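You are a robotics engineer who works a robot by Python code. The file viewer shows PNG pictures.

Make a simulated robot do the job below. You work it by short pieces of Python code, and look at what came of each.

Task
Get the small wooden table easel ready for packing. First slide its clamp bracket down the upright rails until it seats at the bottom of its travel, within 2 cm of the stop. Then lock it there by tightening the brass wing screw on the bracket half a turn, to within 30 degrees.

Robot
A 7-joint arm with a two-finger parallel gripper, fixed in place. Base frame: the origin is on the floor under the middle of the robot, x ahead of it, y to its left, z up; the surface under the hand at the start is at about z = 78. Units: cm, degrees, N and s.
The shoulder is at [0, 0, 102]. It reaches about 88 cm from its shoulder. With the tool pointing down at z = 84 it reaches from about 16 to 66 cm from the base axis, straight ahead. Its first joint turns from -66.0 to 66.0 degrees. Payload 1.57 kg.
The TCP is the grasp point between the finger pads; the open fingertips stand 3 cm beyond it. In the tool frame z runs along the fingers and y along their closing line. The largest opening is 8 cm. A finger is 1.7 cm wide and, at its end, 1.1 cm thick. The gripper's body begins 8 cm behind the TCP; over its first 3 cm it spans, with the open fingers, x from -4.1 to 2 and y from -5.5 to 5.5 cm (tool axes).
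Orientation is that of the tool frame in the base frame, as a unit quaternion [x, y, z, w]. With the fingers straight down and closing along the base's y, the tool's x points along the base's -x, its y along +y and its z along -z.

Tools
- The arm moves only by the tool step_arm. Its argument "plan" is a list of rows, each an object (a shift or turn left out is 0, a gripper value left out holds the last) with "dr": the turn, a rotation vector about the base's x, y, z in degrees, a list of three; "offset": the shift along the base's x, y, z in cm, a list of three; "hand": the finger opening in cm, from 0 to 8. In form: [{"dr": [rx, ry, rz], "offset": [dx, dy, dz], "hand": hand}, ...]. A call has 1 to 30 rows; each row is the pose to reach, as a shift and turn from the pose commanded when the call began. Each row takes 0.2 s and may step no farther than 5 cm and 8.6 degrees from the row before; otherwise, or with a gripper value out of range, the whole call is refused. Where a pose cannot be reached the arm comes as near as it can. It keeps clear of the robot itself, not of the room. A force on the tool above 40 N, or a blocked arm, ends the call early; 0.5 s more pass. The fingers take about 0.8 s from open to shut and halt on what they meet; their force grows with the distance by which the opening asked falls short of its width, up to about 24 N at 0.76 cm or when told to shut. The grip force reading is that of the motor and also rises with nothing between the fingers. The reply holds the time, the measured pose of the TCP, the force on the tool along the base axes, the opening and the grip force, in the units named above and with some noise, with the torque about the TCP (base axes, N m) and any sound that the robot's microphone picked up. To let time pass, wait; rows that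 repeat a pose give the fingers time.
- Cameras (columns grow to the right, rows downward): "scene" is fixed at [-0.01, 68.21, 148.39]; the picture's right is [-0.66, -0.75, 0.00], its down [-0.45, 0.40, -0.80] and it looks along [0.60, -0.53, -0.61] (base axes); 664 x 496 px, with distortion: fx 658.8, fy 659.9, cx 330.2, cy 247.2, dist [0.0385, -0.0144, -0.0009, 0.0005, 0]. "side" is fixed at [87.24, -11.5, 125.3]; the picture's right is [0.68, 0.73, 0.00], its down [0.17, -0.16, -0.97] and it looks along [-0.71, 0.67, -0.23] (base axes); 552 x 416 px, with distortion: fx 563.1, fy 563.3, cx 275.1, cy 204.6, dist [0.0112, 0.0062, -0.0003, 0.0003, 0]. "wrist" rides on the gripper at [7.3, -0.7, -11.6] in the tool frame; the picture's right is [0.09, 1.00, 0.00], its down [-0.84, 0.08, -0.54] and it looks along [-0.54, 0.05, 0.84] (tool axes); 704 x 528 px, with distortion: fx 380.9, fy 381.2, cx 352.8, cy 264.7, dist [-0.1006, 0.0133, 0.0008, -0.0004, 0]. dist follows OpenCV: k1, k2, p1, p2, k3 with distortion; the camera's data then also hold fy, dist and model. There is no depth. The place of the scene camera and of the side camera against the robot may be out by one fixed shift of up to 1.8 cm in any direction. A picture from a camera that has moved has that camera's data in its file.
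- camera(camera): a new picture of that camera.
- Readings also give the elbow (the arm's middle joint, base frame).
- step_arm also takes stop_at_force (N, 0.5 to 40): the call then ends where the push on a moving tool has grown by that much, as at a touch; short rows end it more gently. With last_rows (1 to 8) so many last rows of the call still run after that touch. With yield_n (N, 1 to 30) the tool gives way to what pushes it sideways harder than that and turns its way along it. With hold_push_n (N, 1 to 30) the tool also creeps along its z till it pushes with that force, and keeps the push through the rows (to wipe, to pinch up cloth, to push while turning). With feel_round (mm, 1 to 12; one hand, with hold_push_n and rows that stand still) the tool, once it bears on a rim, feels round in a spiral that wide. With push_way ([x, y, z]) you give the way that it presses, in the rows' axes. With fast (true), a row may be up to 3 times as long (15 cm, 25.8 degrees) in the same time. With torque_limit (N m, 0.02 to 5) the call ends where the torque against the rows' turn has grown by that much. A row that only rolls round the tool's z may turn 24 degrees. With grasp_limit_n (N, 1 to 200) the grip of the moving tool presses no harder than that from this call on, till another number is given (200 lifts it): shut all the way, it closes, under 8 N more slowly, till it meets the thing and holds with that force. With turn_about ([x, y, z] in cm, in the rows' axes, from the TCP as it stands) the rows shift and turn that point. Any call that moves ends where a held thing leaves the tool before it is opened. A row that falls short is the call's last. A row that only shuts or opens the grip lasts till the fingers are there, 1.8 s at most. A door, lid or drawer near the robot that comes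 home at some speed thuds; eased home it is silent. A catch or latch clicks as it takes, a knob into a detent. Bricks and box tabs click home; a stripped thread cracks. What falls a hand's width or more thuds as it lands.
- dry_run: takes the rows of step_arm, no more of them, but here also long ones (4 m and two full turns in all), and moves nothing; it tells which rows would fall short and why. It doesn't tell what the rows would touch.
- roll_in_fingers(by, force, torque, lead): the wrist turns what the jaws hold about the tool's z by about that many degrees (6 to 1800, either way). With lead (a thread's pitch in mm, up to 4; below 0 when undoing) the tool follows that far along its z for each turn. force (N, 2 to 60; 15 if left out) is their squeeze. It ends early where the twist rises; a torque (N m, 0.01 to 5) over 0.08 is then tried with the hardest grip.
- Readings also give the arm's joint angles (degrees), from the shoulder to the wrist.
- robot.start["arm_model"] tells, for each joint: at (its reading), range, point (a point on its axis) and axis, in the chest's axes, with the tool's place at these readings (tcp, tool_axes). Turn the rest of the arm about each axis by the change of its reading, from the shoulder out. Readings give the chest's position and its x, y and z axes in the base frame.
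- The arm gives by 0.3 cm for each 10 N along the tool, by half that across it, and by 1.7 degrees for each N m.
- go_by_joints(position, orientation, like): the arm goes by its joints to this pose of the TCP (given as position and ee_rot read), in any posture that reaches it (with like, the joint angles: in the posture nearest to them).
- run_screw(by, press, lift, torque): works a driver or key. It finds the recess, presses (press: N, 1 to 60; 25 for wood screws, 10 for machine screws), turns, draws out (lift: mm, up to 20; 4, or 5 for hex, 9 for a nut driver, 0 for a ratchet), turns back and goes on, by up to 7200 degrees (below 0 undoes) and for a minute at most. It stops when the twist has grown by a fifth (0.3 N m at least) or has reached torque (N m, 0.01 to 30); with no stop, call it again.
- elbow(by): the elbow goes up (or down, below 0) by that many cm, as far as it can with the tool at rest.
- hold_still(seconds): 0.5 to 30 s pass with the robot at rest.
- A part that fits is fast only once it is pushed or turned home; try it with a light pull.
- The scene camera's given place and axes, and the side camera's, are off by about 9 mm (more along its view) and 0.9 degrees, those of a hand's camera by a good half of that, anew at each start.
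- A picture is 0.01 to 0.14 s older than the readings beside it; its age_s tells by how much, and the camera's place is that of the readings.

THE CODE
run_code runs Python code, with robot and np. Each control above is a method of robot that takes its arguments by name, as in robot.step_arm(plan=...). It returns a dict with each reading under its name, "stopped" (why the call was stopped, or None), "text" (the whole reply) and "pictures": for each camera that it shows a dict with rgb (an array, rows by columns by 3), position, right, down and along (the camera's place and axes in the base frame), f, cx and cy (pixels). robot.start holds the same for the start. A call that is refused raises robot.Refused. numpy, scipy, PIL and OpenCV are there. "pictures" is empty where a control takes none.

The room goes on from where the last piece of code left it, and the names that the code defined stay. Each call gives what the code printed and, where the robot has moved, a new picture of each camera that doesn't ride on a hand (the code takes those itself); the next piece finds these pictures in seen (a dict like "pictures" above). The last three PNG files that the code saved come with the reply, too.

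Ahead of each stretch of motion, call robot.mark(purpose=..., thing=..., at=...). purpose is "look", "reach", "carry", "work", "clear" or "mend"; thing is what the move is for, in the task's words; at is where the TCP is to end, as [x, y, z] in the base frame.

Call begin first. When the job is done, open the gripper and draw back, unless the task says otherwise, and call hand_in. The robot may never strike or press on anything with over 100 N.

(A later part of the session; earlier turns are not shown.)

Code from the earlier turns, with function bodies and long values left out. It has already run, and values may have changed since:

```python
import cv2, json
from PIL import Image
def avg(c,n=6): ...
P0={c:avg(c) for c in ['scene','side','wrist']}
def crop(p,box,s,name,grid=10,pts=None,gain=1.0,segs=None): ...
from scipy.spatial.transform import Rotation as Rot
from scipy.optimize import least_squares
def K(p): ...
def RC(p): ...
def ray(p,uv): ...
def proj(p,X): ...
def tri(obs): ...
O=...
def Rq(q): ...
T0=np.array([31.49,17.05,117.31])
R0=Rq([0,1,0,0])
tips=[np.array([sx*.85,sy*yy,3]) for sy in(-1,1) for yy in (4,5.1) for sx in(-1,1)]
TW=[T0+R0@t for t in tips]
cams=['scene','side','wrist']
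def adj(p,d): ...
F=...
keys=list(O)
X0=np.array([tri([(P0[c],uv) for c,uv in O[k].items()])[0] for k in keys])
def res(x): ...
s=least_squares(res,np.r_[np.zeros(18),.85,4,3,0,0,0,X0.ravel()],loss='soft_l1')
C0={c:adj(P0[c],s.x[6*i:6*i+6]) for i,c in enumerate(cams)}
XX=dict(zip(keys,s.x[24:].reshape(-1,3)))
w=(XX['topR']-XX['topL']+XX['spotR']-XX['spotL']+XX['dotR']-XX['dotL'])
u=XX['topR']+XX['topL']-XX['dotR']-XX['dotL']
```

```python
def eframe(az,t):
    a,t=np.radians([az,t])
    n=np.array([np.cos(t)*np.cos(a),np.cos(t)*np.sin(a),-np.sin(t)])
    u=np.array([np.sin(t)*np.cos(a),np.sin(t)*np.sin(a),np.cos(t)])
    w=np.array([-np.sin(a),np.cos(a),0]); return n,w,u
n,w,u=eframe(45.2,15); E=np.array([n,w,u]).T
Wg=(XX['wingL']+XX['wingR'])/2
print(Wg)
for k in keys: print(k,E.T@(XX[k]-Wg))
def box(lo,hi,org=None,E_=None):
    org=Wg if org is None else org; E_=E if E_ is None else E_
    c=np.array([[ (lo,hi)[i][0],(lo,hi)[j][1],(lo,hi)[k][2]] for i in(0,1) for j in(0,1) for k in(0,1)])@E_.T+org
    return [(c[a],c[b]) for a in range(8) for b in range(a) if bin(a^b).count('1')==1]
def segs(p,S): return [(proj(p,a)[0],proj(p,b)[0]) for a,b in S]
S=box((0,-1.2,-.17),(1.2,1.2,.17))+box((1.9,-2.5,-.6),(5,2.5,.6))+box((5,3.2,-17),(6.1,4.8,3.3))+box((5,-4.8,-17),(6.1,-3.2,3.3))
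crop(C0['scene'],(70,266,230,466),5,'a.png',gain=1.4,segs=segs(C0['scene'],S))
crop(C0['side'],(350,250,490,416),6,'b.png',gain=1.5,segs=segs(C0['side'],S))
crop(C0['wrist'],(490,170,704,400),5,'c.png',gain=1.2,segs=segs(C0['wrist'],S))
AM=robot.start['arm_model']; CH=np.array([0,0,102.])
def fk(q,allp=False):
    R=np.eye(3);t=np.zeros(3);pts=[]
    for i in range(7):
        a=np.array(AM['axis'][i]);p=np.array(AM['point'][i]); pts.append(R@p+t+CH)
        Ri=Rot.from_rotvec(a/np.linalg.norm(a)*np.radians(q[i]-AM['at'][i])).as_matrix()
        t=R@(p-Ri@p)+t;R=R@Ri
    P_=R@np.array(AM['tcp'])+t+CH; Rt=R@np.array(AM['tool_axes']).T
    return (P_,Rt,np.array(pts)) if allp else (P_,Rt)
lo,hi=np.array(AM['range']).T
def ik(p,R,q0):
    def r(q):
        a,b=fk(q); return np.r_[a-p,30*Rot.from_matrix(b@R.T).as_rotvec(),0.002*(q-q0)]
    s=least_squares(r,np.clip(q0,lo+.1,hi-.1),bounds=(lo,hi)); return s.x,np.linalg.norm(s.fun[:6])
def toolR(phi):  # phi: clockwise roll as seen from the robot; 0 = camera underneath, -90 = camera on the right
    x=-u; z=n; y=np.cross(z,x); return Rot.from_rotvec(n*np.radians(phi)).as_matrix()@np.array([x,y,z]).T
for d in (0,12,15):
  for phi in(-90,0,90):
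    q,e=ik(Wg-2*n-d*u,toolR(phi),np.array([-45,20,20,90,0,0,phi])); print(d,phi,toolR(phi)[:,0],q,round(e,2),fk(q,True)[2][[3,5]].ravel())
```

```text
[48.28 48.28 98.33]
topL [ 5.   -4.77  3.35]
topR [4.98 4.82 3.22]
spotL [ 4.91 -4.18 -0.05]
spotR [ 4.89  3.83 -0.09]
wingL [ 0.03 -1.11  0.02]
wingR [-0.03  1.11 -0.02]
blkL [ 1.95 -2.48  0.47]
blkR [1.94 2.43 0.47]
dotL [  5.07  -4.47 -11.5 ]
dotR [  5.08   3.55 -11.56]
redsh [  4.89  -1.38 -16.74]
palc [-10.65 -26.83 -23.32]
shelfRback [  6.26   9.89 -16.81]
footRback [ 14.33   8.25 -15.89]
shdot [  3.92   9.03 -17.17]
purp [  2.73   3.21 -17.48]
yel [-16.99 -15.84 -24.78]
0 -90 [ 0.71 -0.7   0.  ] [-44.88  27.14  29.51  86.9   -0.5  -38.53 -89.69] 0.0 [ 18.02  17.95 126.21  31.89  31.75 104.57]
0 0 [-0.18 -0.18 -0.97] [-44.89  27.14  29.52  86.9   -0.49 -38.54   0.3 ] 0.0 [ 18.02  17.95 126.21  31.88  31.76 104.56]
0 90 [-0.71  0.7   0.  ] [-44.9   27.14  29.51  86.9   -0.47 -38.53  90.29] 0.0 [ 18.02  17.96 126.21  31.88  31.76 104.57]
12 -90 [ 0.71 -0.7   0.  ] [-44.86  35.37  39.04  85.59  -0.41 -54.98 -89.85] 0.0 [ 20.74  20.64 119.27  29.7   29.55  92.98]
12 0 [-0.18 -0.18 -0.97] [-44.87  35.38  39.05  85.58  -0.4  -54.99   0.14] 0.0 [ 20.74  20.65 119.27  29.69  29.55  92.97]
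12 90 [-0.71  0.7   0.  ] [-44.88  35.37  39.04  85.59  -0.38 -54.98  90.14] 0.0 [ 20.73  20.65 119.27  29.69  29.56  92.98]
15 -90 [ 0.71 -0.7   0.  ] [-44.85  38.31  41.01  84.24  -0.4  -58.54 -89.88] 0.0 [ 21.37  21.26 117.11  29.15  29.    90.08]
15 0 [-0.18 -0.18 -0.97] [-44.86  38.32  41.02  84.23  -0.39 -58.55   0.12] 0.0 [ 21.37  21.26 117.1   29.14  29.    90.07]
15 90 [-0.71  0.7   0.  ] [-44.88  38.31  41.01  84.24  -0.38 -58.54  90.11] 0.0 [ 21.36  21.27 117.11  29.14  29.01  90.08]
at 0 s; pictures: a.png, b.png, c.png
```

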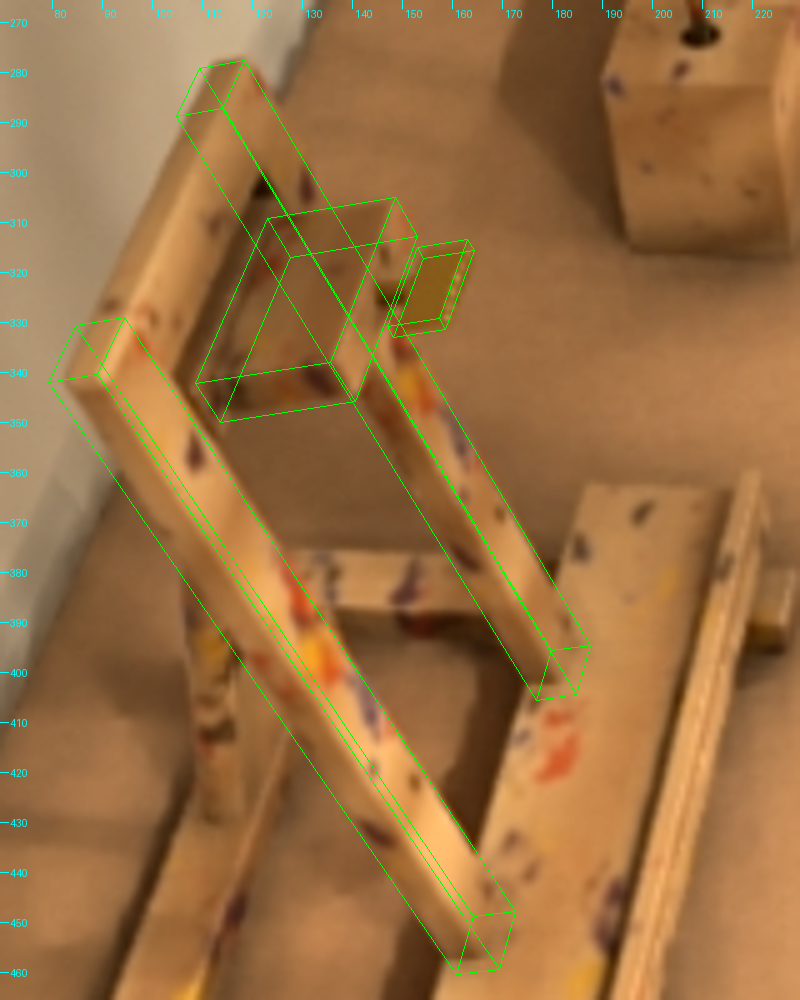

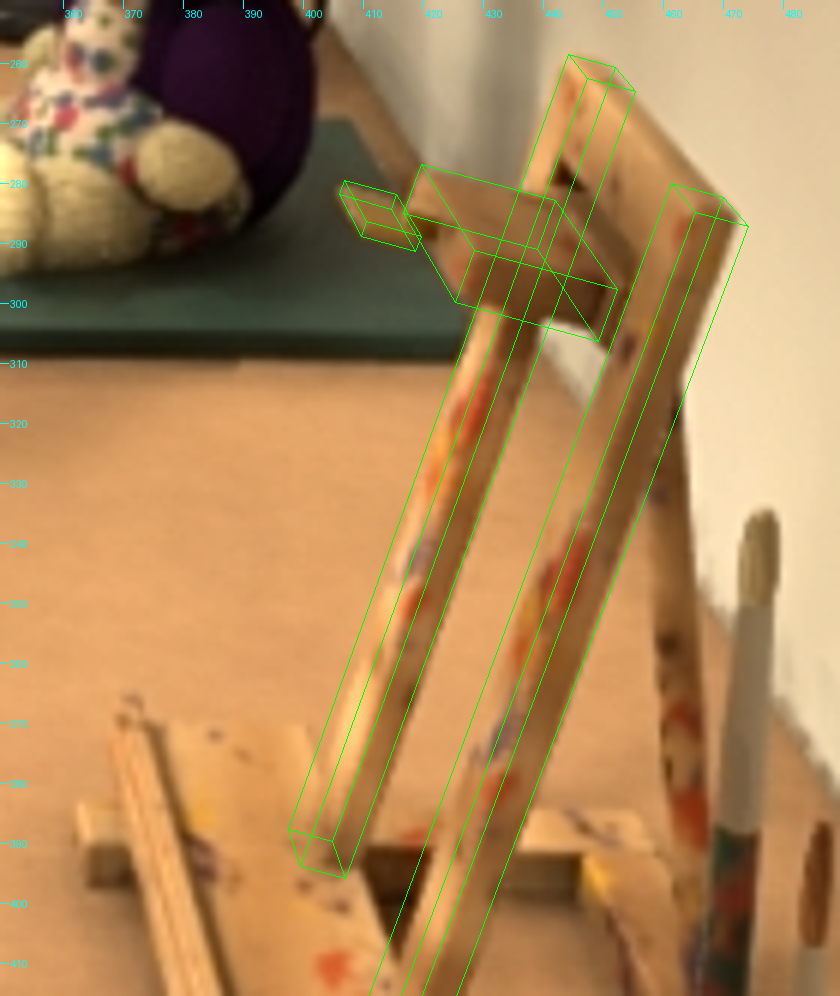

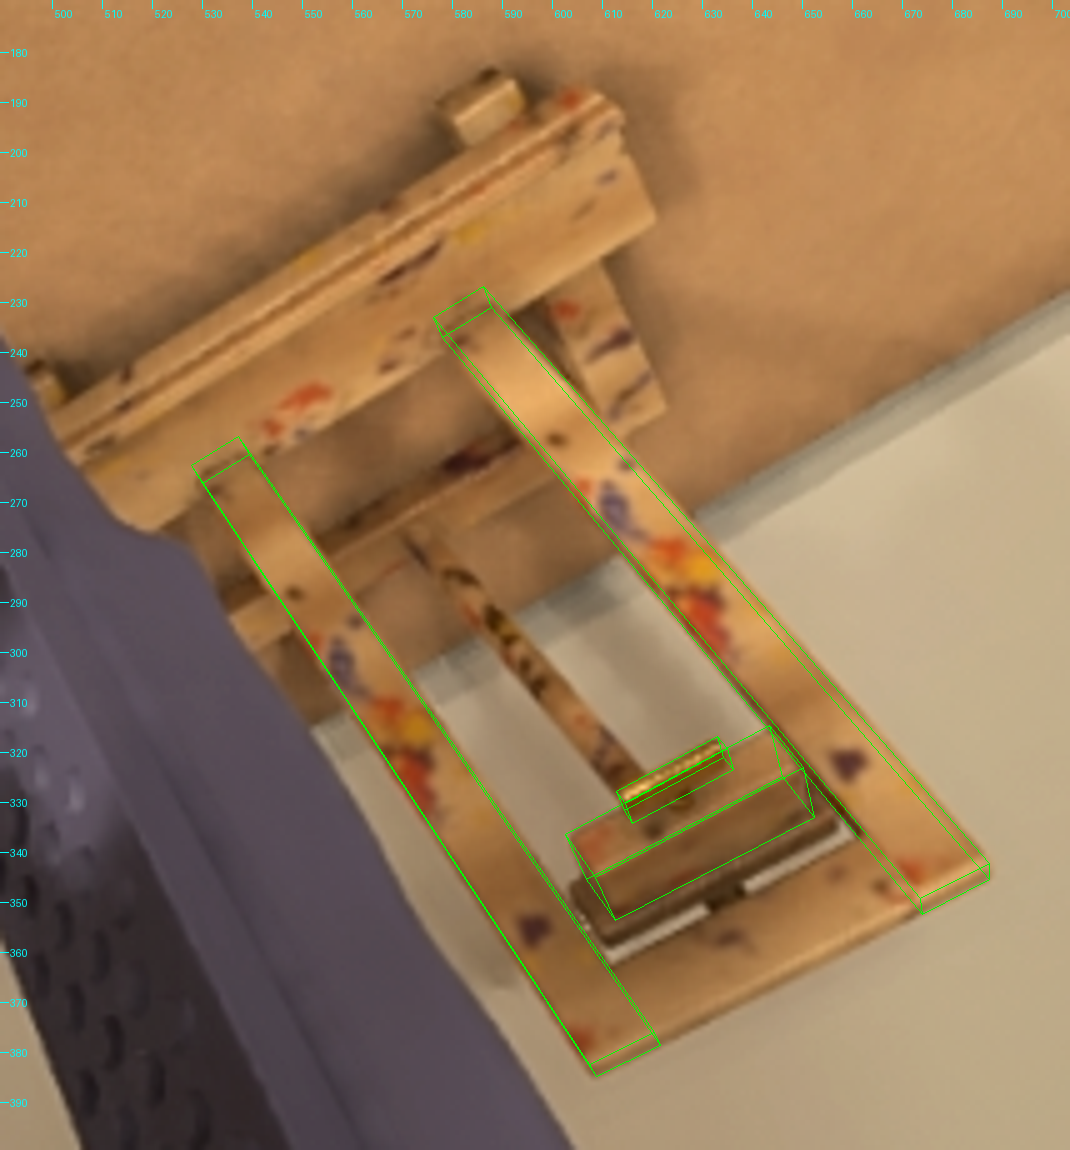

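```python
Pc=np.array([31.49,17.05,117.31]); Rc=R0.copy()
def rows(poses,hands=None):
    out=[]
    for i,(p,R) in enumerate(poses):
        r={'offset':[float(v) for v in p-Pc],'dr':[float(v) for v in np.degrees(Rot.from_matrix(R@Rc.T).as_rotvec())]}
        if hands is not None: r['hand']=float(hands[i])
        out.append(r)
    return out
def steps(poses):
    ps=[(Pc,Rc)]+list(poses)
    return max(np.linalg.norm(b[0]-a[0]) for a,b in zip(ps,ps[1:])),max(np.degrees(Rot.from_matrix(b[1]@a[1].T).magnitude()) for a,b in zip(ps,ps[1:]))
def ease(N,k=3):
    v=np.minimum(1,np.minimum(np.arange(1,N+1),np.arange(N,0,-1))/(k+0.0)); return np.cumsum(v)/v.sum()
Rg=toolR(-90); Ppre=Wg-7*n
q0=np.array(AM['at']); q1,e=ik(Ppre,Rg,np.array([-45,20,20,90,0,-30,-90.])); print(q1,e)
poses=[]
for s_ in ease(22):
    p,R=fk(q0+(q1-q0)*s_)
    lin=Pc+(Ppre-Pc)*s_
    poses.append((0.5*p+0.5*lin,R))
poses[-1]=(Ppre,Rg)
for p,R in poses: print(p,E.T@(p+3*R[:,2]-Wg))
print(steps(poses))
plan=rows(poses,np.interp(np.arange(22),[0,10,18,21],[8,8,3.2,3.2]))
print(robot.dry_run(plan=plan)['text'])
# shelf lip
print('lip', tri([(C0['side'],(370.5,366)),(C0['wrist'],(610,189))]))
for uv in [(219.5,360),(192,495)]:
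    o,d=ray(C0['scene'],uv)
    for z in (81.5,82,82.5): X=o+d*(z-o[2])/d[2]; print(uv,z,E.T@(X-Wg))
```

```text
[-44.84  20.7   28.98  98.63  -0.51 -43.3  -89.72] 0.00026168356037021596
[ 31.88  17.53 116.9 ] [-36.2  -10.05   6.42]
[ 32.69  18.51 116.09] [-34.66  -9.97   6.  ]
[ 33.85  19.98 114.91] [-32.37  -9.8    5.41]
[ 34.96  21.46 113.76] [-30.14  -9.59   4.85]
[ 36.    22.93 112.64] [-27.96  -9.33   4.33]
[ 36.99  24.4  111.57] [-25.83  -9.02   3.84]
[ 37.9   25.87 110.53] [-23.78  -8.66   3.39]
[ 38.75  27.33 109.54] [-21.79  -8.26   2.98]
[ 39.54  28.76 108.58] [-19.88  -7.81   2.6 ]
[ 40.25  30.19 107.66] [-18.05  -7.32   2.24]
[ 40.89  31.58 106.79] [-16.3   -6.79   1.92]
[ 41.46  32.95 105.95] [-14.64  -6.23   1.63]
[ 41.97  34.3  105.16] [-13.07  -5.63   1.37]
[ 42.4  35.6 104.4] [-11.59  -4.99   1.13]
[ 42.76  36.87 103.68] [-10.2   -4.33   0.92]
[ 43.05  38.09 103.  ] [-8.92 -3.65  0.72]
[ 43.27  39.28 102.36] [-7.73 -2.95  0.55]
[ 43.43  40.41 101.75] [-6.64 -2.22  0.39]
[ 43.52  41.49 101.18] [-5.66 -1.49  0.25]
[ 43.55  42.51 100.65] [-4.78 -0.75  0.12]
[ 43.54  43.16 100.31] [-4.25 -0.25  0.04]
[ 43.52  43.48 100.14] [-4. -0. -0.]
(np.float64(2.2190908706740378), np.float64(7.705240601184908))
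would fall short: row 20, 21, 22 (row 20: joint 3, 5 at its end (1 is at the shoulder); short by 1.1 cm and 8.0 degrees; another posture of the arm reaches the last pose)
lip (array([39.2 , 53.12, 80.94]), [array([-1.2,  1.2]), array([1.5, 1.2])])
(219.5, 360) 81.5 [  1.64 -10.1  -16.98]
(219.5, 360) 82 [  1.38  -9.65 -16.54]
(219.5, 360) 82.5 [  1.13  -9.2  -16.09]
(192, 495) 81.5 [  1.05   9.71 -17.14]
(192, 495) 82 [  0.8   10.01 -16.69]
(192, 495) 82.5 [  0.54  10.31 -16.24]
at 0 s; pictures: scene, side
```

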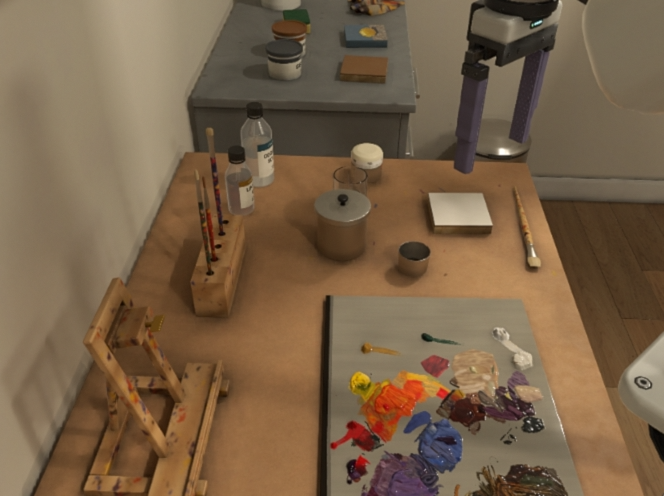

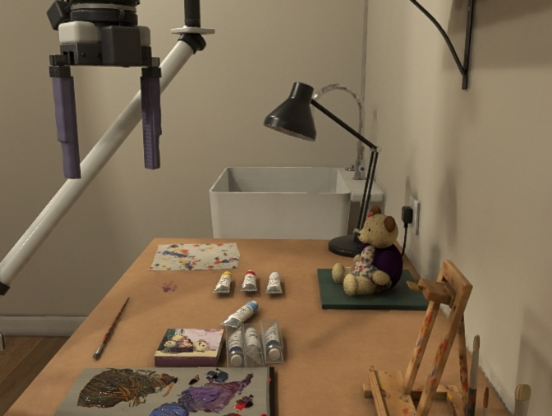

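```python
poses=[fk(q0+(q1-q0)*s_) for s_ in ease(22)]
for p,R in poses: print(p,E.T@(p+3*R[:,2]-Wg))
poses[-1]=(Ppre,Rg)
print(steps(poses))
print(robot.dry_run(plan=rows(poses))['text'])
import inspect
print([m for m in dir(robot) if not m.startswith('_')])
```

```text
[ 32.07  17.57 116.78] [-36.01 -10.15   6.34]
[ 33.29  18.65 115.73] [-34.06 -10.29   5.79]
[ 35.01  20.27 114.22] [-31.21 -10.43   5.01]
[ 36.62  21.9  112.78] [-28.45 -10.46   4.29]
[ 38.11  23.53 111.41] [-25.79 -10.41   3.63]
[ 39.48  25.15 110.12] [-23.25 -10.26   3.04]
[ 40.71  26.76 108.91] [-20.84 -10.03   2.5 ]
[ 41.81  28.35 107.77] [-18.56  -9.71   2.02]
[ 42.77  29.91 106.72] [-16.42  -9.3    1.6 ]
[ 43.6   31.43 105.74] [-14.42  -8.82   1.23]
[ 44.28  32.9  104.85] [-12.59  -8.27   0.91]
[ 44.82  34.32 104.04] [-10.92  -7.65   0.65]
[ 45.22  35.68 103.3 ] [-9.42 -6.96  0.43]
[ 45.49  36.97 102.65] [-8.09 -6.22  0.26]
[ 45.61  38.19 102.07] [-6.94 -5.43  0.12]
[ 45.59  39.32 101.57] [-5.98 -4.59  0.03]
[ 45.43  40.36 101.15] [-5.2  -3.72 -0.03]
[ 45.14  41.3  100.79] [-4.62 -2.81 -0.06]
[ 44.73  42.14 100.51] [-4.22 -1.89 -0.06]
[ 44.18  42.87 100.29] [-4.01 -0.95 -0.04]
[ 43.75  43.29 100.18] [-3.98 -0.32 -0.02]
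[ 43.52  43.48 100.14] [-4.  0.  0.]
(np.float64(2.80981896636666), np.float64(7.705240601184908))
every row is in reach
['Refused', 'start']
at 0 s; pictures: scene, side
```

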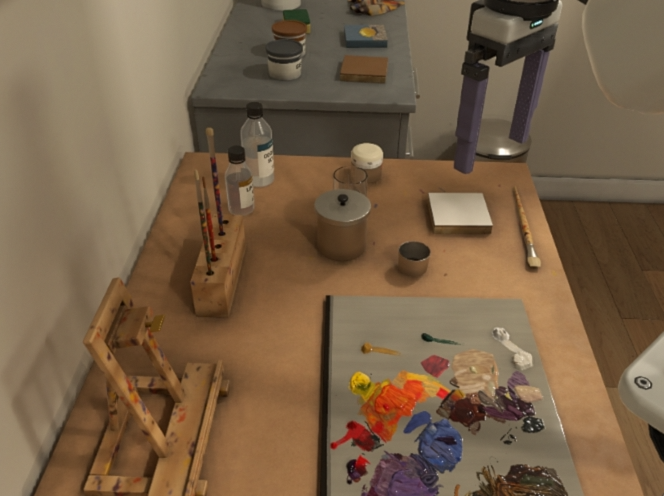

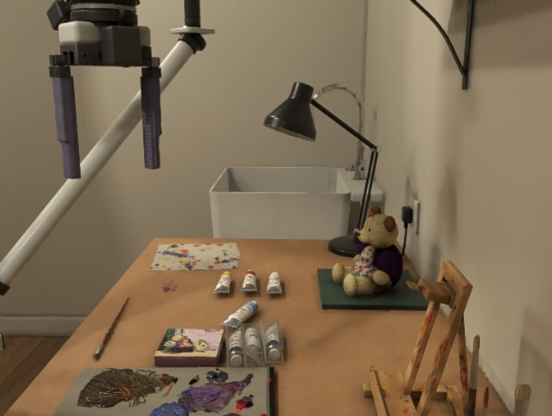

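```python
def show(r): print(r['text'])
def pose(r): return np.array(r['position']),Rq(r['ee_rot'])
robot.mark(purpose='reach',thing='clamp bracket',at=[float(v) for v in Ppre])
r=robot.step_arm(plan=rows(poses,np.interp(np.arange(22),[0,10,18,21],[8,8,3.2,3.2])))
show(r); Pc,Rc=poses[-1]
def state(nn=6):
    rs=[robot.camera(camera='wrist') for i in range(nn)]
    return np.mean([x['position'] for x in rs],0),Rot.from_quat([x['ee_rot'] for x in rs]).mean().as_matrix(),np.mean([x['width'] for x in rs]),np.mean([x['force'] for x in rs],0),np.mean([x['moment'] for x in rs],0)
P1={c:avg(c) for c in cams}; S1=state(); print(S1)
dx=s.x[:18].reshape(3,6).copy()
def corr(Pn,St):
    C={c:adj(Pn[c],dx[i]) for i,c in enumerate(cams[:2])}
    M=St[1]@R0.T
    C['wrist']=adj(Pn['wrist'],np.r_[M@dx[2,:3],M@dx[2,3:]]); return C
C1=corr(P1,S1)
crop(C1['wrist'],(0,0,704,528),2,'a.png',grid=50,gain=1.1,segs=segs(C1['wrist'],S))
```

```text
t: 4.8
position: [43.38, 43.41, 100.1]
ee_rot: [0.734, -0.305, 0.232, -0.56]
force: [0.5, -0.5, -0.5]
moment: [0.01, 0.02, 0.02]
width: 3.26
gripper_force: 0.0
joint angles: [-45.0, 14.3, 40.4, 90.9, 0.0, -40.4, -90.0]
elbow: [14.93, 15.25, 128.3]
joints allow a turn about the tool's z of: [260.0, -80.0]
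chest position: [-0.03, -0.01, 101.93]
chest axes: [[1.0, 0.0, 0.0], [0.0, 1.0, 0.0], [0.0, 0.0, 1.0]]
Traceback (most recent call last):
  File "code9", line 9, in <module>
    P1={c:avg(c) for c in cams}; S1=state(); print(S1)
                                    ~~~~~^^
  File "code9", line 8, in state
    return np.mean([x['position'] for x in rs],0),Rot.from_quat([x['ee_rot'] for x in rs]).mean().as_matrix(),np.mean([x['width'] for x in rs]),np.mean([x['force'] for x in rs],0),np.mean([x['moment'] for x in rs],0)
                    ~^^^^^^^^^^^^
KeyError: 'position'
at 5 s; pictures: scene, side
```

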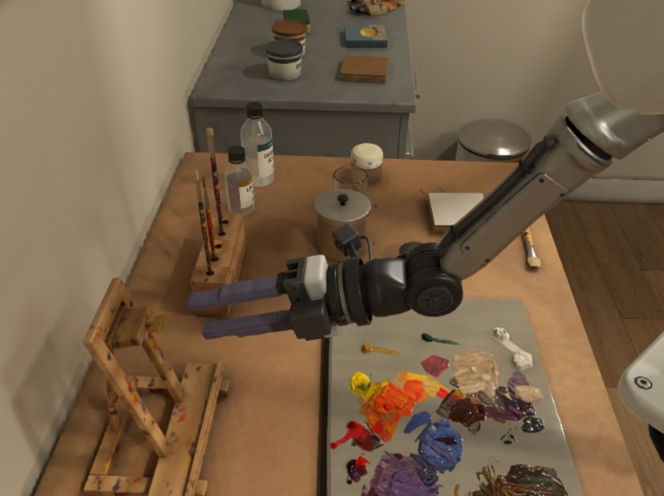

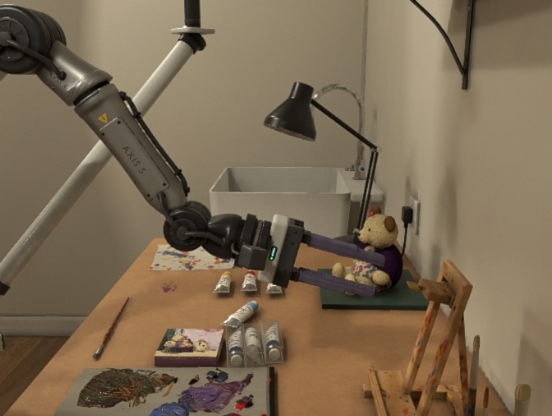

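```python
S1=pose(r)
dx=s.x[:18].reshape(3,6).copy()
def corr(Pn,St):
    C={c:adj(Pn[c],dx[i]) for i,c in enumerate(cams[:2])}
    M=St[1]@R0.T
    C['wrist']=adj(Pn['wrist'],np.r_[M@dx[2,:3],M@dx[2,3:]]); return C
C1=corr(P1,S1)
print(S1[1].T@(P1['wrist']['position']-S1[0]), R0.T@(P0['wrist']['position']-T0))
def fing(St,wd):
    return box((-.85,wd/2,-1),(.85,wd/2+1.1,3),St[0],St[1])+box((-.85,-wd/2-1.1,-1),(.85,-wd/2,3),St[0],St[1])
SS=S+fing(S1,3.26)
crop(C1['wrist'],(150,130,560,430),3,'a.png',grid=20,gain=1.1,segs=segs(C1['wrist'],SS))
crop(C1['scene'],(130,210,400,370),4,'b.png',grid=20,gain=1.5,segs=segs(C1['scene'],SS))
crop(C1['side'],(220,190,480,330),5,'c.png',grid=20,gain=1.6,segs=segs(C1['side'],SS))
```

```text
[  7.29  -0.66 -11.57] [  7.39  -0.69 -11.65]
at 5 s; pictures: a.png, b.png, c.png
```

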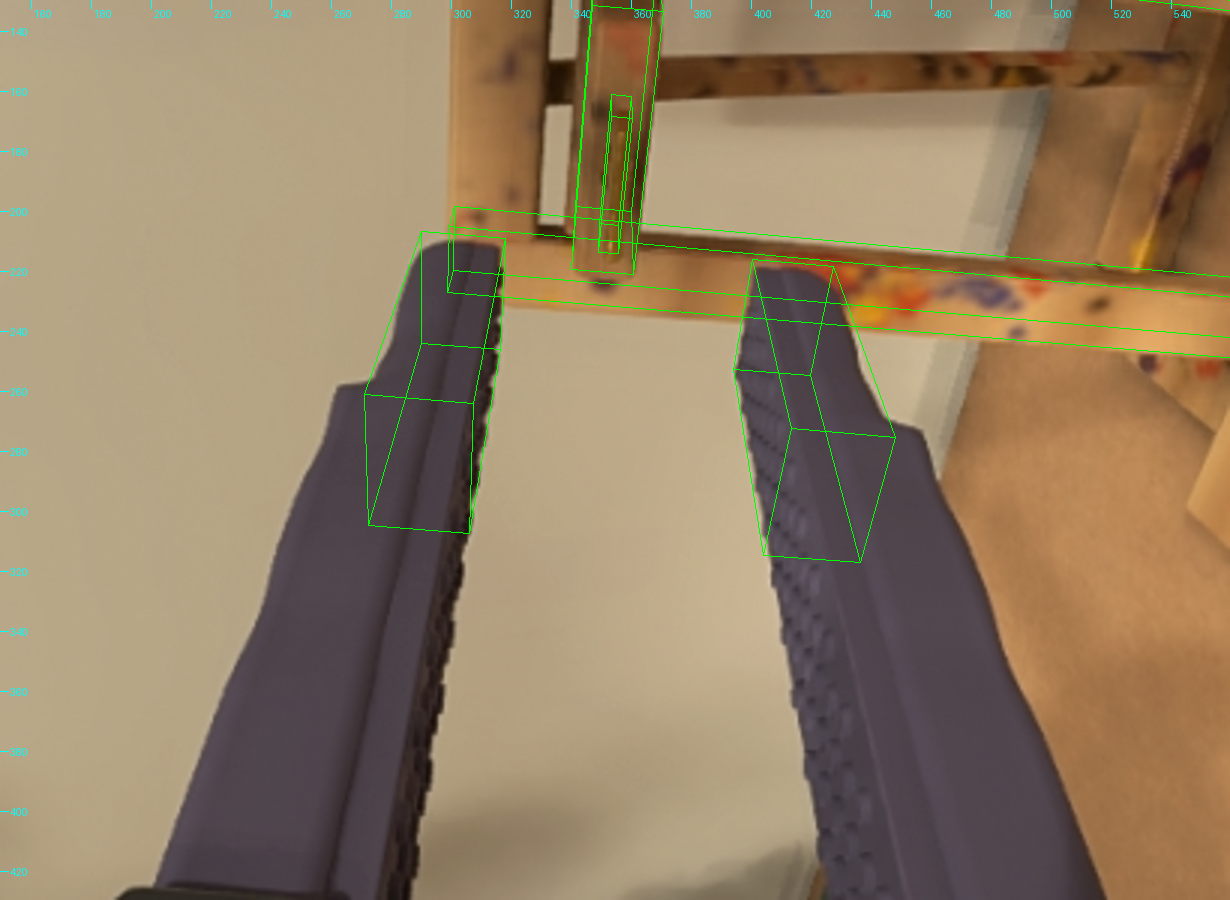

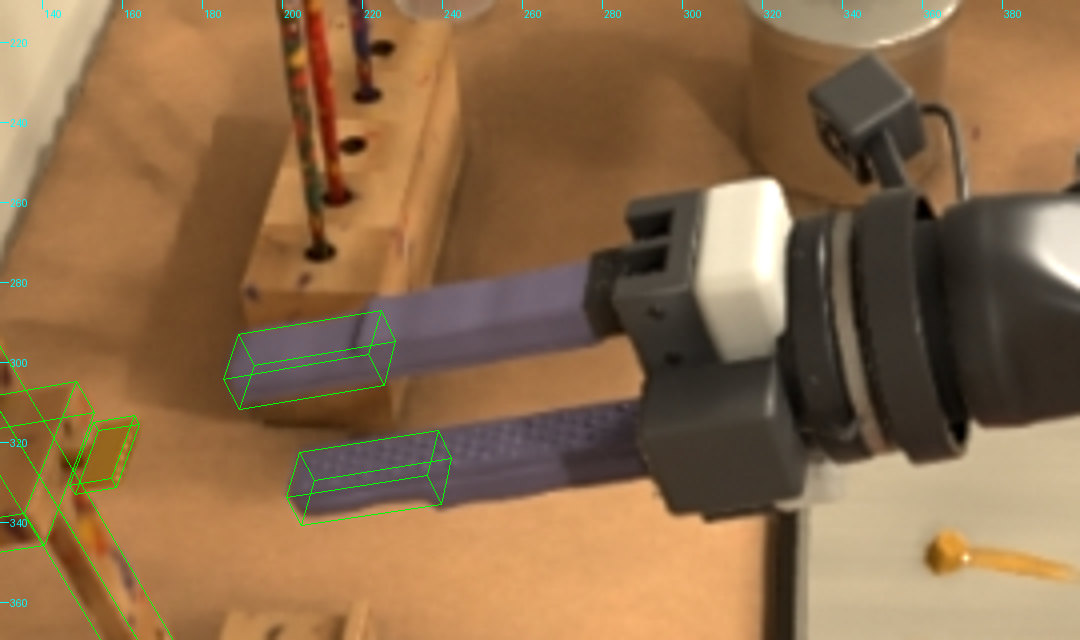

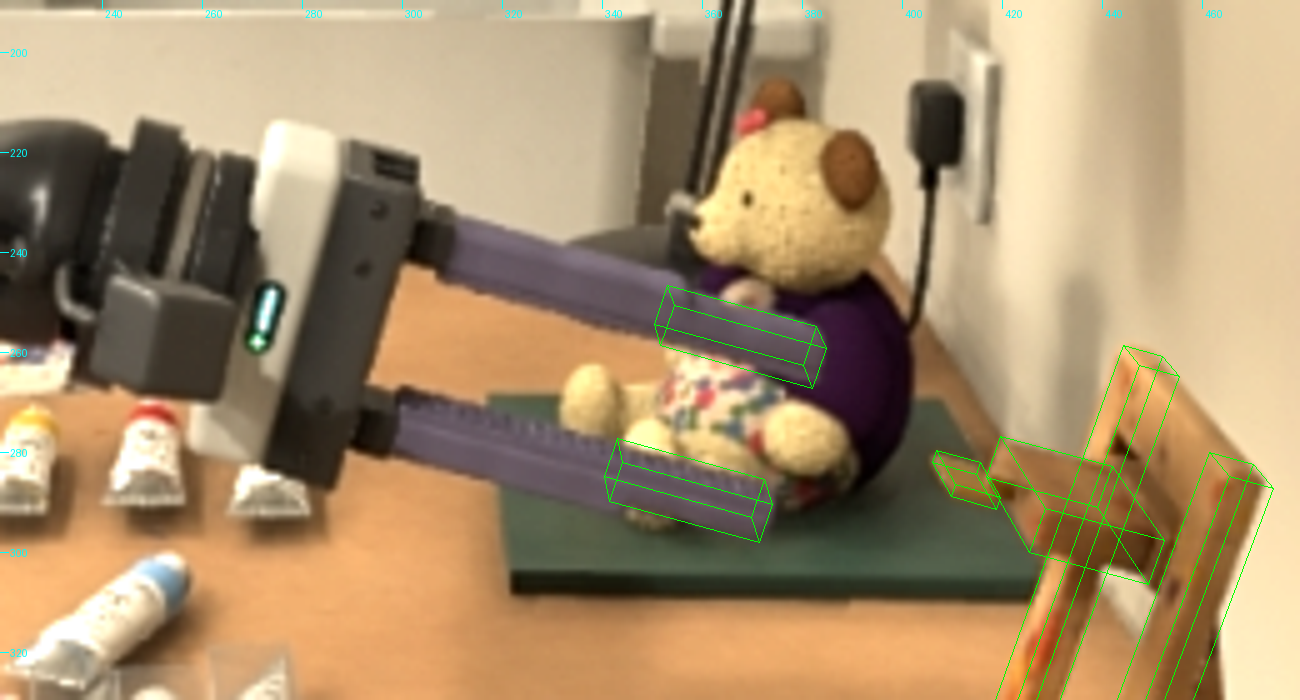

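```python
crop(C1['wrist'],(280,70,430,250),6,'a.png',grid=10,gain=1.3)
crop(C1['wrist'],(430,70,680,320),4,'b.png',grid=10,gain=1.2)
for k in keys: print(k,proj(C1['wrist'],XX[k])[0])
```

```text
topL [301.53  72.85]
topR [299.95 227.47]
spotL [361.79  89.55]
spotR [350.19 218.58]
wingL [356.33 170.27]
wingR [352.91 212.6 ]
blkL [349.57 131.7 ]
blkR [342.34 218.23]
dotL [555.62 107.64]
dotR [516.88 228.05]
redsh [615.36 168.95]
palc [-292628.24  212605.92]
shelfRback [547.57 295.99]
footRback [509.54 231.2 ]
shdot [568.77 305.97]
purp [614.67 248.27]
yel [-439236.38   98953.93]
at 5 s; pictures: a.png, b.png
```

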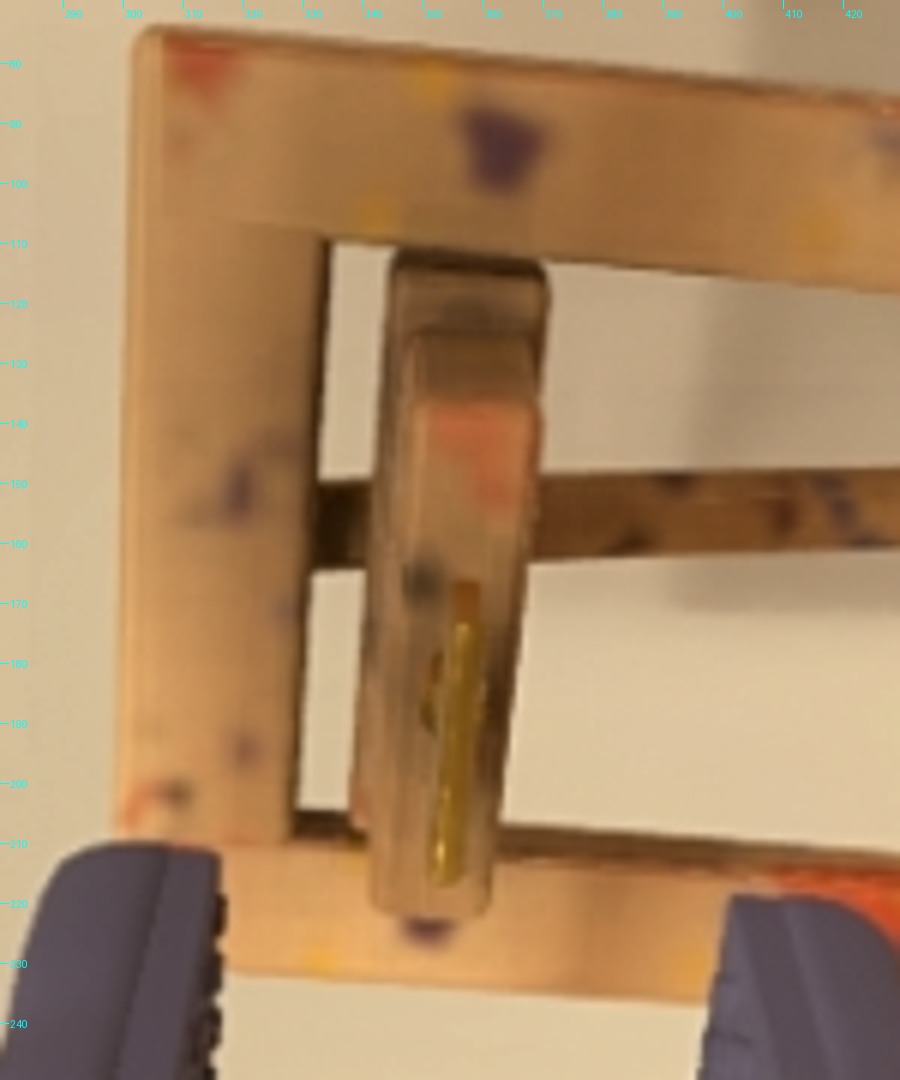

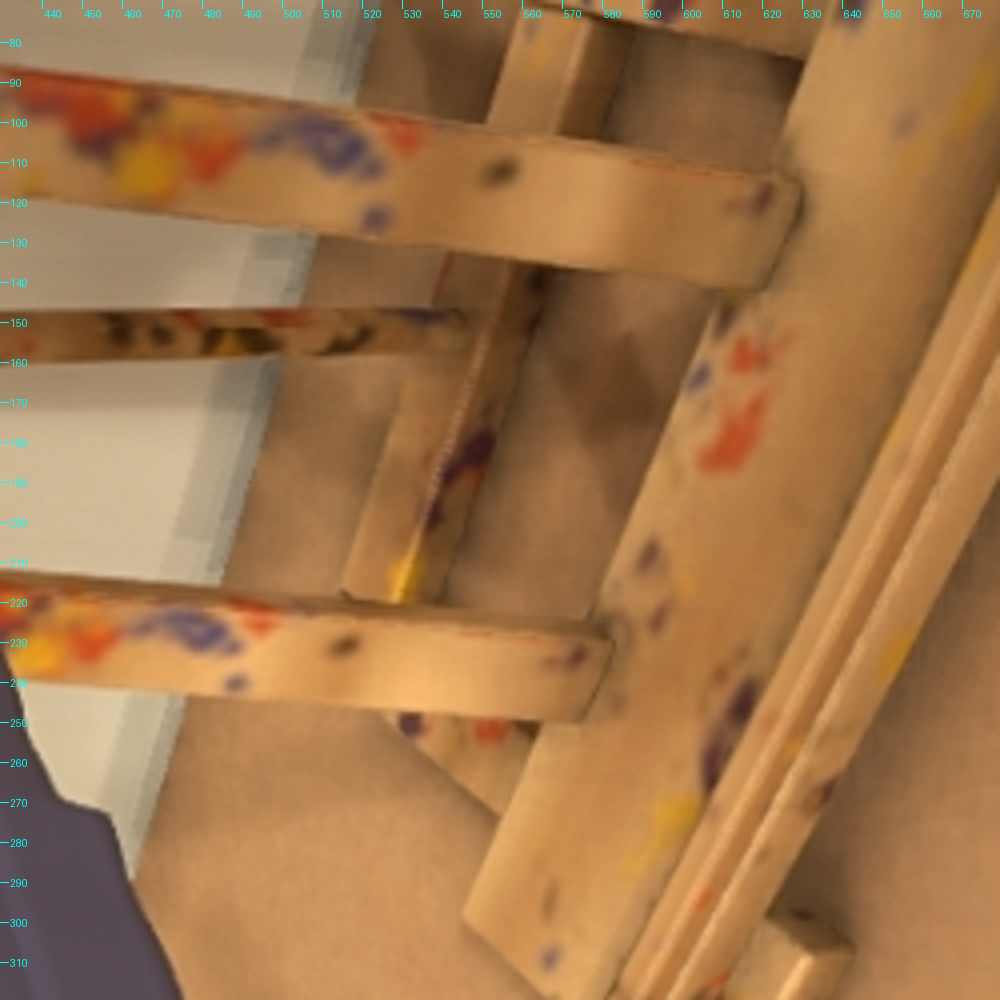

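```python
for k,uv in dict(topL=(303,75),spotL=(363,94.3),spotR=(350.7,223.3),wingL=(356.7,173.5),wingR=(353.3,216.3),blkL=(349.5,136),blkR=(342.5,221.3),dotL=(554.5,112.3),dotR=(515.3,230.7),shelfRback=(545.3,298.5),shdot=(566.7,309),purp=(612,251)).items(): O[k]['w1']=uv
O['bluL']=dict(scene=(162.3,364.5),wrist=(560.7,293.7),w1=(523.5,124)); O['bluR']=dict(scene=(144.2,419),wrist=(614.7,262.3),w1=(488.5,240.3))
O['blkdot']=dict(scene=(146.3,316.3),wrist=(620.3,335.7),w1=(349.5,166.7))
O['topdot']=dict(scene=(99.5,329),wrist=(665.7,347),w1=(308.7,201.5))
mountR=np.mean([R0.T@RC(P0['wrist']).T,S1[1].T@RC(P1['wrist']).T],0); mountR=Rot.from_matrix(mountR).as_matrix(); mountP=np.array([7.32,-.68,-11.6])
def tool_from_cam(p):
    R=Rot.from_matrix(RC(p).T@mountR.T).as_matrix(); return p['position']-R@mountP,R
ST={'wrist':tool_from_cam(P0['wrist']),'w1':tool_from_cam(P1['wrist'])}; PW={'wrist':P0['wrist'],'w1':P1['wrist']}
print(ST['w1'][0],S1[0],Ppre)
F2=[(c,'wrist',8.02,sg,uv) for c,sg,uv in F]+[('w1','w1',3.26,(1,-1),(316.7,211.5)),('w1','w1',3.26,(1,1),(401,218.7))]
keys=list(O)
def cset(x):
    C={c:adj(P0[c],x[6*i:6*i+6]) for i,c in enumerate(cams[:2])}
    for j,c in enumerate(PW):
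        M=ST[c][1]@R0.T; C[c]=adj(PW[c],np.r_[M@x[12:15],M@x[15:18]])
    return C
def res(x):
    C=cset(x); g=x[18:21]; sh=x[21:24]; X=x[24:].reshape(-1,3); r=[]
    for k,Xk in zip(keys,X):
        for c,uv in O[k].items(): r+=list((proj(C[c],Xk)[0]-uv)/(1 if c=='w1' else 0.7))
    for c,st,wd,(sx,sy),uv in F2: r+=list((proj(C[c],ST[st][0]+ST[st][1]@np.array([sx*g[0],sy*(g[1]+wd/2),g[2]]))[0]-uv)/1.0)
    for i in range(2): r+=list((x[6*i:6*i+3]-sh)/.6)+list(x[6*i+3:6*i+6]/.55)
    r+=list(x[12:15]/.4)+list(x[15:18]/.35)+list(sh/.8)+list((g-[.85,.05,3])/[.05,.15,.15])
    return np.array(r)
C=cset(s.x); X0=np.array([tri([(C[c],uv) for c,uv in O[k].items()])[0] for k in keys])
s2=least_squares(res,np.r_[s.x[:18],.82,.05,3,s.x[21:24],X0.ravel()],loss='soft_l1')
print(s2.cost,s2.x[:18].reshape(3,6),s2.x[18:24]); C=cset(s2.x); dx=s2.x[:18].reshape(3,6).copy()
XX=dict(zip(keys,s2.x[24:].reshape(-1,3))); Wg=(XX['wingL']+XX['wingR'])/2; print('Wg',Wg)
for k in keys: print(k,E.T@(XX[k]-Wg),np.ravel([(proj(C[c],XX[k])[0]-uv).round(1) for c,uv in O[k].items()]))
pl=np.array([XX[k] for k in['spotL','spotR','dotL','dotR','bluL','bluR','topdot']]); nn=np.linalg.svd(pl-pl.mean(0))[2][2]; nn*=np.sign(nn@n)
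print('az',np.degrees(np.arctan2(nn[1],nn[0])),'tilt',np.degrees(-np.arcsin(nn[2])))
for a in('spot','dot','blu','blk','top'):
    v=XX[a+'R']-XX[a+'L']; print(a,np.degrees(np.arctan2(-v[0],v[1])),v[2],np.linalg.norm(v))
```

```text
[ 43.38  43.45 100.08] [ 43.38  43.41 100.1 ] [ 43.52  43.48 100.14]
15.834172125991813 [[-1.57  0.84  0.18 -0.28 -0.9   0.41]
 [-0.75  0.63 -0.46 -0.14  0.13 -0.2 ]
 [ 0.02 -0.14 -0.83  0.05 -0.05 -0.01]] [ 0.82  0.07  2.98 -0.87  0.59 -0.1 ]
Wg [48.23 48.45 98.26]
topL [ 5.05 -4.85  3.33] [-0.2 -0.3  0.2 -0.2 -1.3 -0.3 -0.1  0.6]
topR [4.99 4.85 3.24] [-0.5 -0.9 -0.2  0.1 -0.  -1.2]
spotL [ 4.94 -4.17 -0.08] [-0.1  0.2 -0.3  0.3  0.1 -0.1 -0.4 -0.3]
spotR [ 4.86  3.9  -0.09] [ 0.2  0.2  0.2 -0.5 -0.4 -1. ]
wingL [ 0.04 -1.13  0.02] [ 0.1 -0.2  0.4 -0.1 -0.2 -0.1  0.   0.3]
wingR [-0.04  1.13 -0.02] [ 0.1 -0.2  0.2  0.1  0.2 -0.4 -0.1 -0.1]
blkL [ 1.95 -2.47  0.49] [ 0.  -0.1 -0.  -0.   0.3  0.1  0.3 -0.1]
blkR [1.94 2.45 0.48] [-0.   0.3 -0.3 -0.  -0.1  0.5  0.   0. ]
dotL [  5.09  -4.44 -11.56] [ 0.2  0.3  0.   0.3 -0.1 -0.1]
dotR [  5.1    3.59 -11.59] [-0.1 -0.1 -0.   0.2  0.2  0.2]
redsh [  4.9   -1.34 -16.81] [ 0.6 -0.2  0.3  0.4  1.3 -0.1]
palc [-10.64 -26.91 -23.45] [0.3 0.3 0.  0.4]
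shelfRback [  6.27   9.98 -16.83] [-0.1  0.   0.4  0.3  0.4 -0.1]
footRback [ 14.37   8.34 -15.95] [ 0.1  0.2 -0.1  0.1  0.1  0.5]
shdot [  3.9    9.12 -17.21] [-0.2  0.1 -0.1 -0.6 -0.3 -0.   0.2 -0.2]
purp [  2.74   3.26 -17.52] [-0.4 -0.2  0.2 -0.3 -0.3 -0.1  0.3  0.3]
yel [-17.04 -15.88 -24.9 ] [-0.5 -0.4 -0.1 -0.7]
bluL [ 5.08 -3.53 -9.85] [ 0.1  0.3 -0.2  0.2 -0.2  0. ]
bluR [ 5.08  4.5  -9.86] [ 0.1  0.1 -0.1  0.2 -0.1  0.1]
blkdot [ 1.79 -0.89  0.36] [ 0.1  0.2  0.1  0.2  0.  -0.1]
topdot [4.93 2.68 2.73] [-0.   0.  -0.1 -0.  -0.1  0. ]
az 45.30281236584989 tilt 14.169658250909503
spot 45.77298616052887 0.010290778058788419 8.074396202913462
dot 45.21269358531267 -0.023856077909996998 8.031581865542021
blu 45.220339008887606 -0.006015044753610255 8.023433124449676
blk 45.33072237562805 -0.0036639103199718193 4.917598778892642
top 45.645657568084154 -0.07072086739036365 9.702771419344161
at 5 s; pictures: none, as the robot has not moved
```

```python
n,w,u=eframe(45.3,14.3); E=np.array([n,w,u]).T
Rg=toolR(-90); Pg=Wg+0.7*n
def line(P_,R_,ss):
    rv=Rot.from_matrix(R_@Rc.T).as_rotvec()
    return [(Pc+(P_-Pc)*s_,Rot.from_rotvec(rv*s_).as_matrix()@Rc) for s_ in ss]
poses=line(Pg,Rg,ease(8)); poses.append(poses[-1])
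hands=[3.2,3.2,3.2,2.8,2.4,2.4,2.4,2.4,0]
robot.mark(purpose='reach',thing='clamp bracket',at=[float(v) for v in Pg])
r=robot.step_arm(plan=rows(poses,hands),grasp_limit_n=12); show(r); Pc,Rc=poses[-1]
def look(tag='',extra=None,wd=None):
    Pn={c:avg(c,4) for c in cams}; St=tool_from_cam(Pn['wrist']); Cn=corr(Pn,St)
    print('tcp in easel frame',E.T@(St[0]-Wg),'rot err',E.T@np.degrees(Rot.from_matrix(St[1]@Rc.T).as_rotvec()))
    return Cn,St
C2,S2=look()
crop(C2['wrist'],(200,100,620,420),3,'a.png',grid=20,gain=1.2)
crop(C2['scene'],(70,266,250,496),4,'b.png',grid=20,gain=1.5,segs=segs(C2['scene'],[x for x in box((5,3.2,-17),(5.9,4.8,3.3))]))
crop(C2['side'],(340,240,500,416),5,'c.png',grid=20,gain=1.6)
```

```text
t: 7.8
position: [48.7, 49.03, 98.09]
ee_rot: [0.73, -0.301, 0.231, -0.568]
force: [-0.7, 0.8, -0.4]
moment: [0.0, 0.02, 0.0]
width: 1.15
gripper_force: 10.6
joint angles: [-45.1, 28.5, 35.5, 75.7, -0.6, -35.3, -89.4]
elbow: [18.89, 18.98, 123.99]
joints allow a turn about the tool's z of: [260.0, -80.0]
chest position: [-0.03, -0.01, 101.93]
chest axes: [[1.0, 0.0, 0.0], [0.0, 1.0, 0.0], [0.0, 0.0, 1.0]]
tcp in easel frame [0.73 0.12 0.01] rot err [0.13 0.12 0.03]
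at 8 s; pictures: scene, side, a.png, b.png, c.png
```

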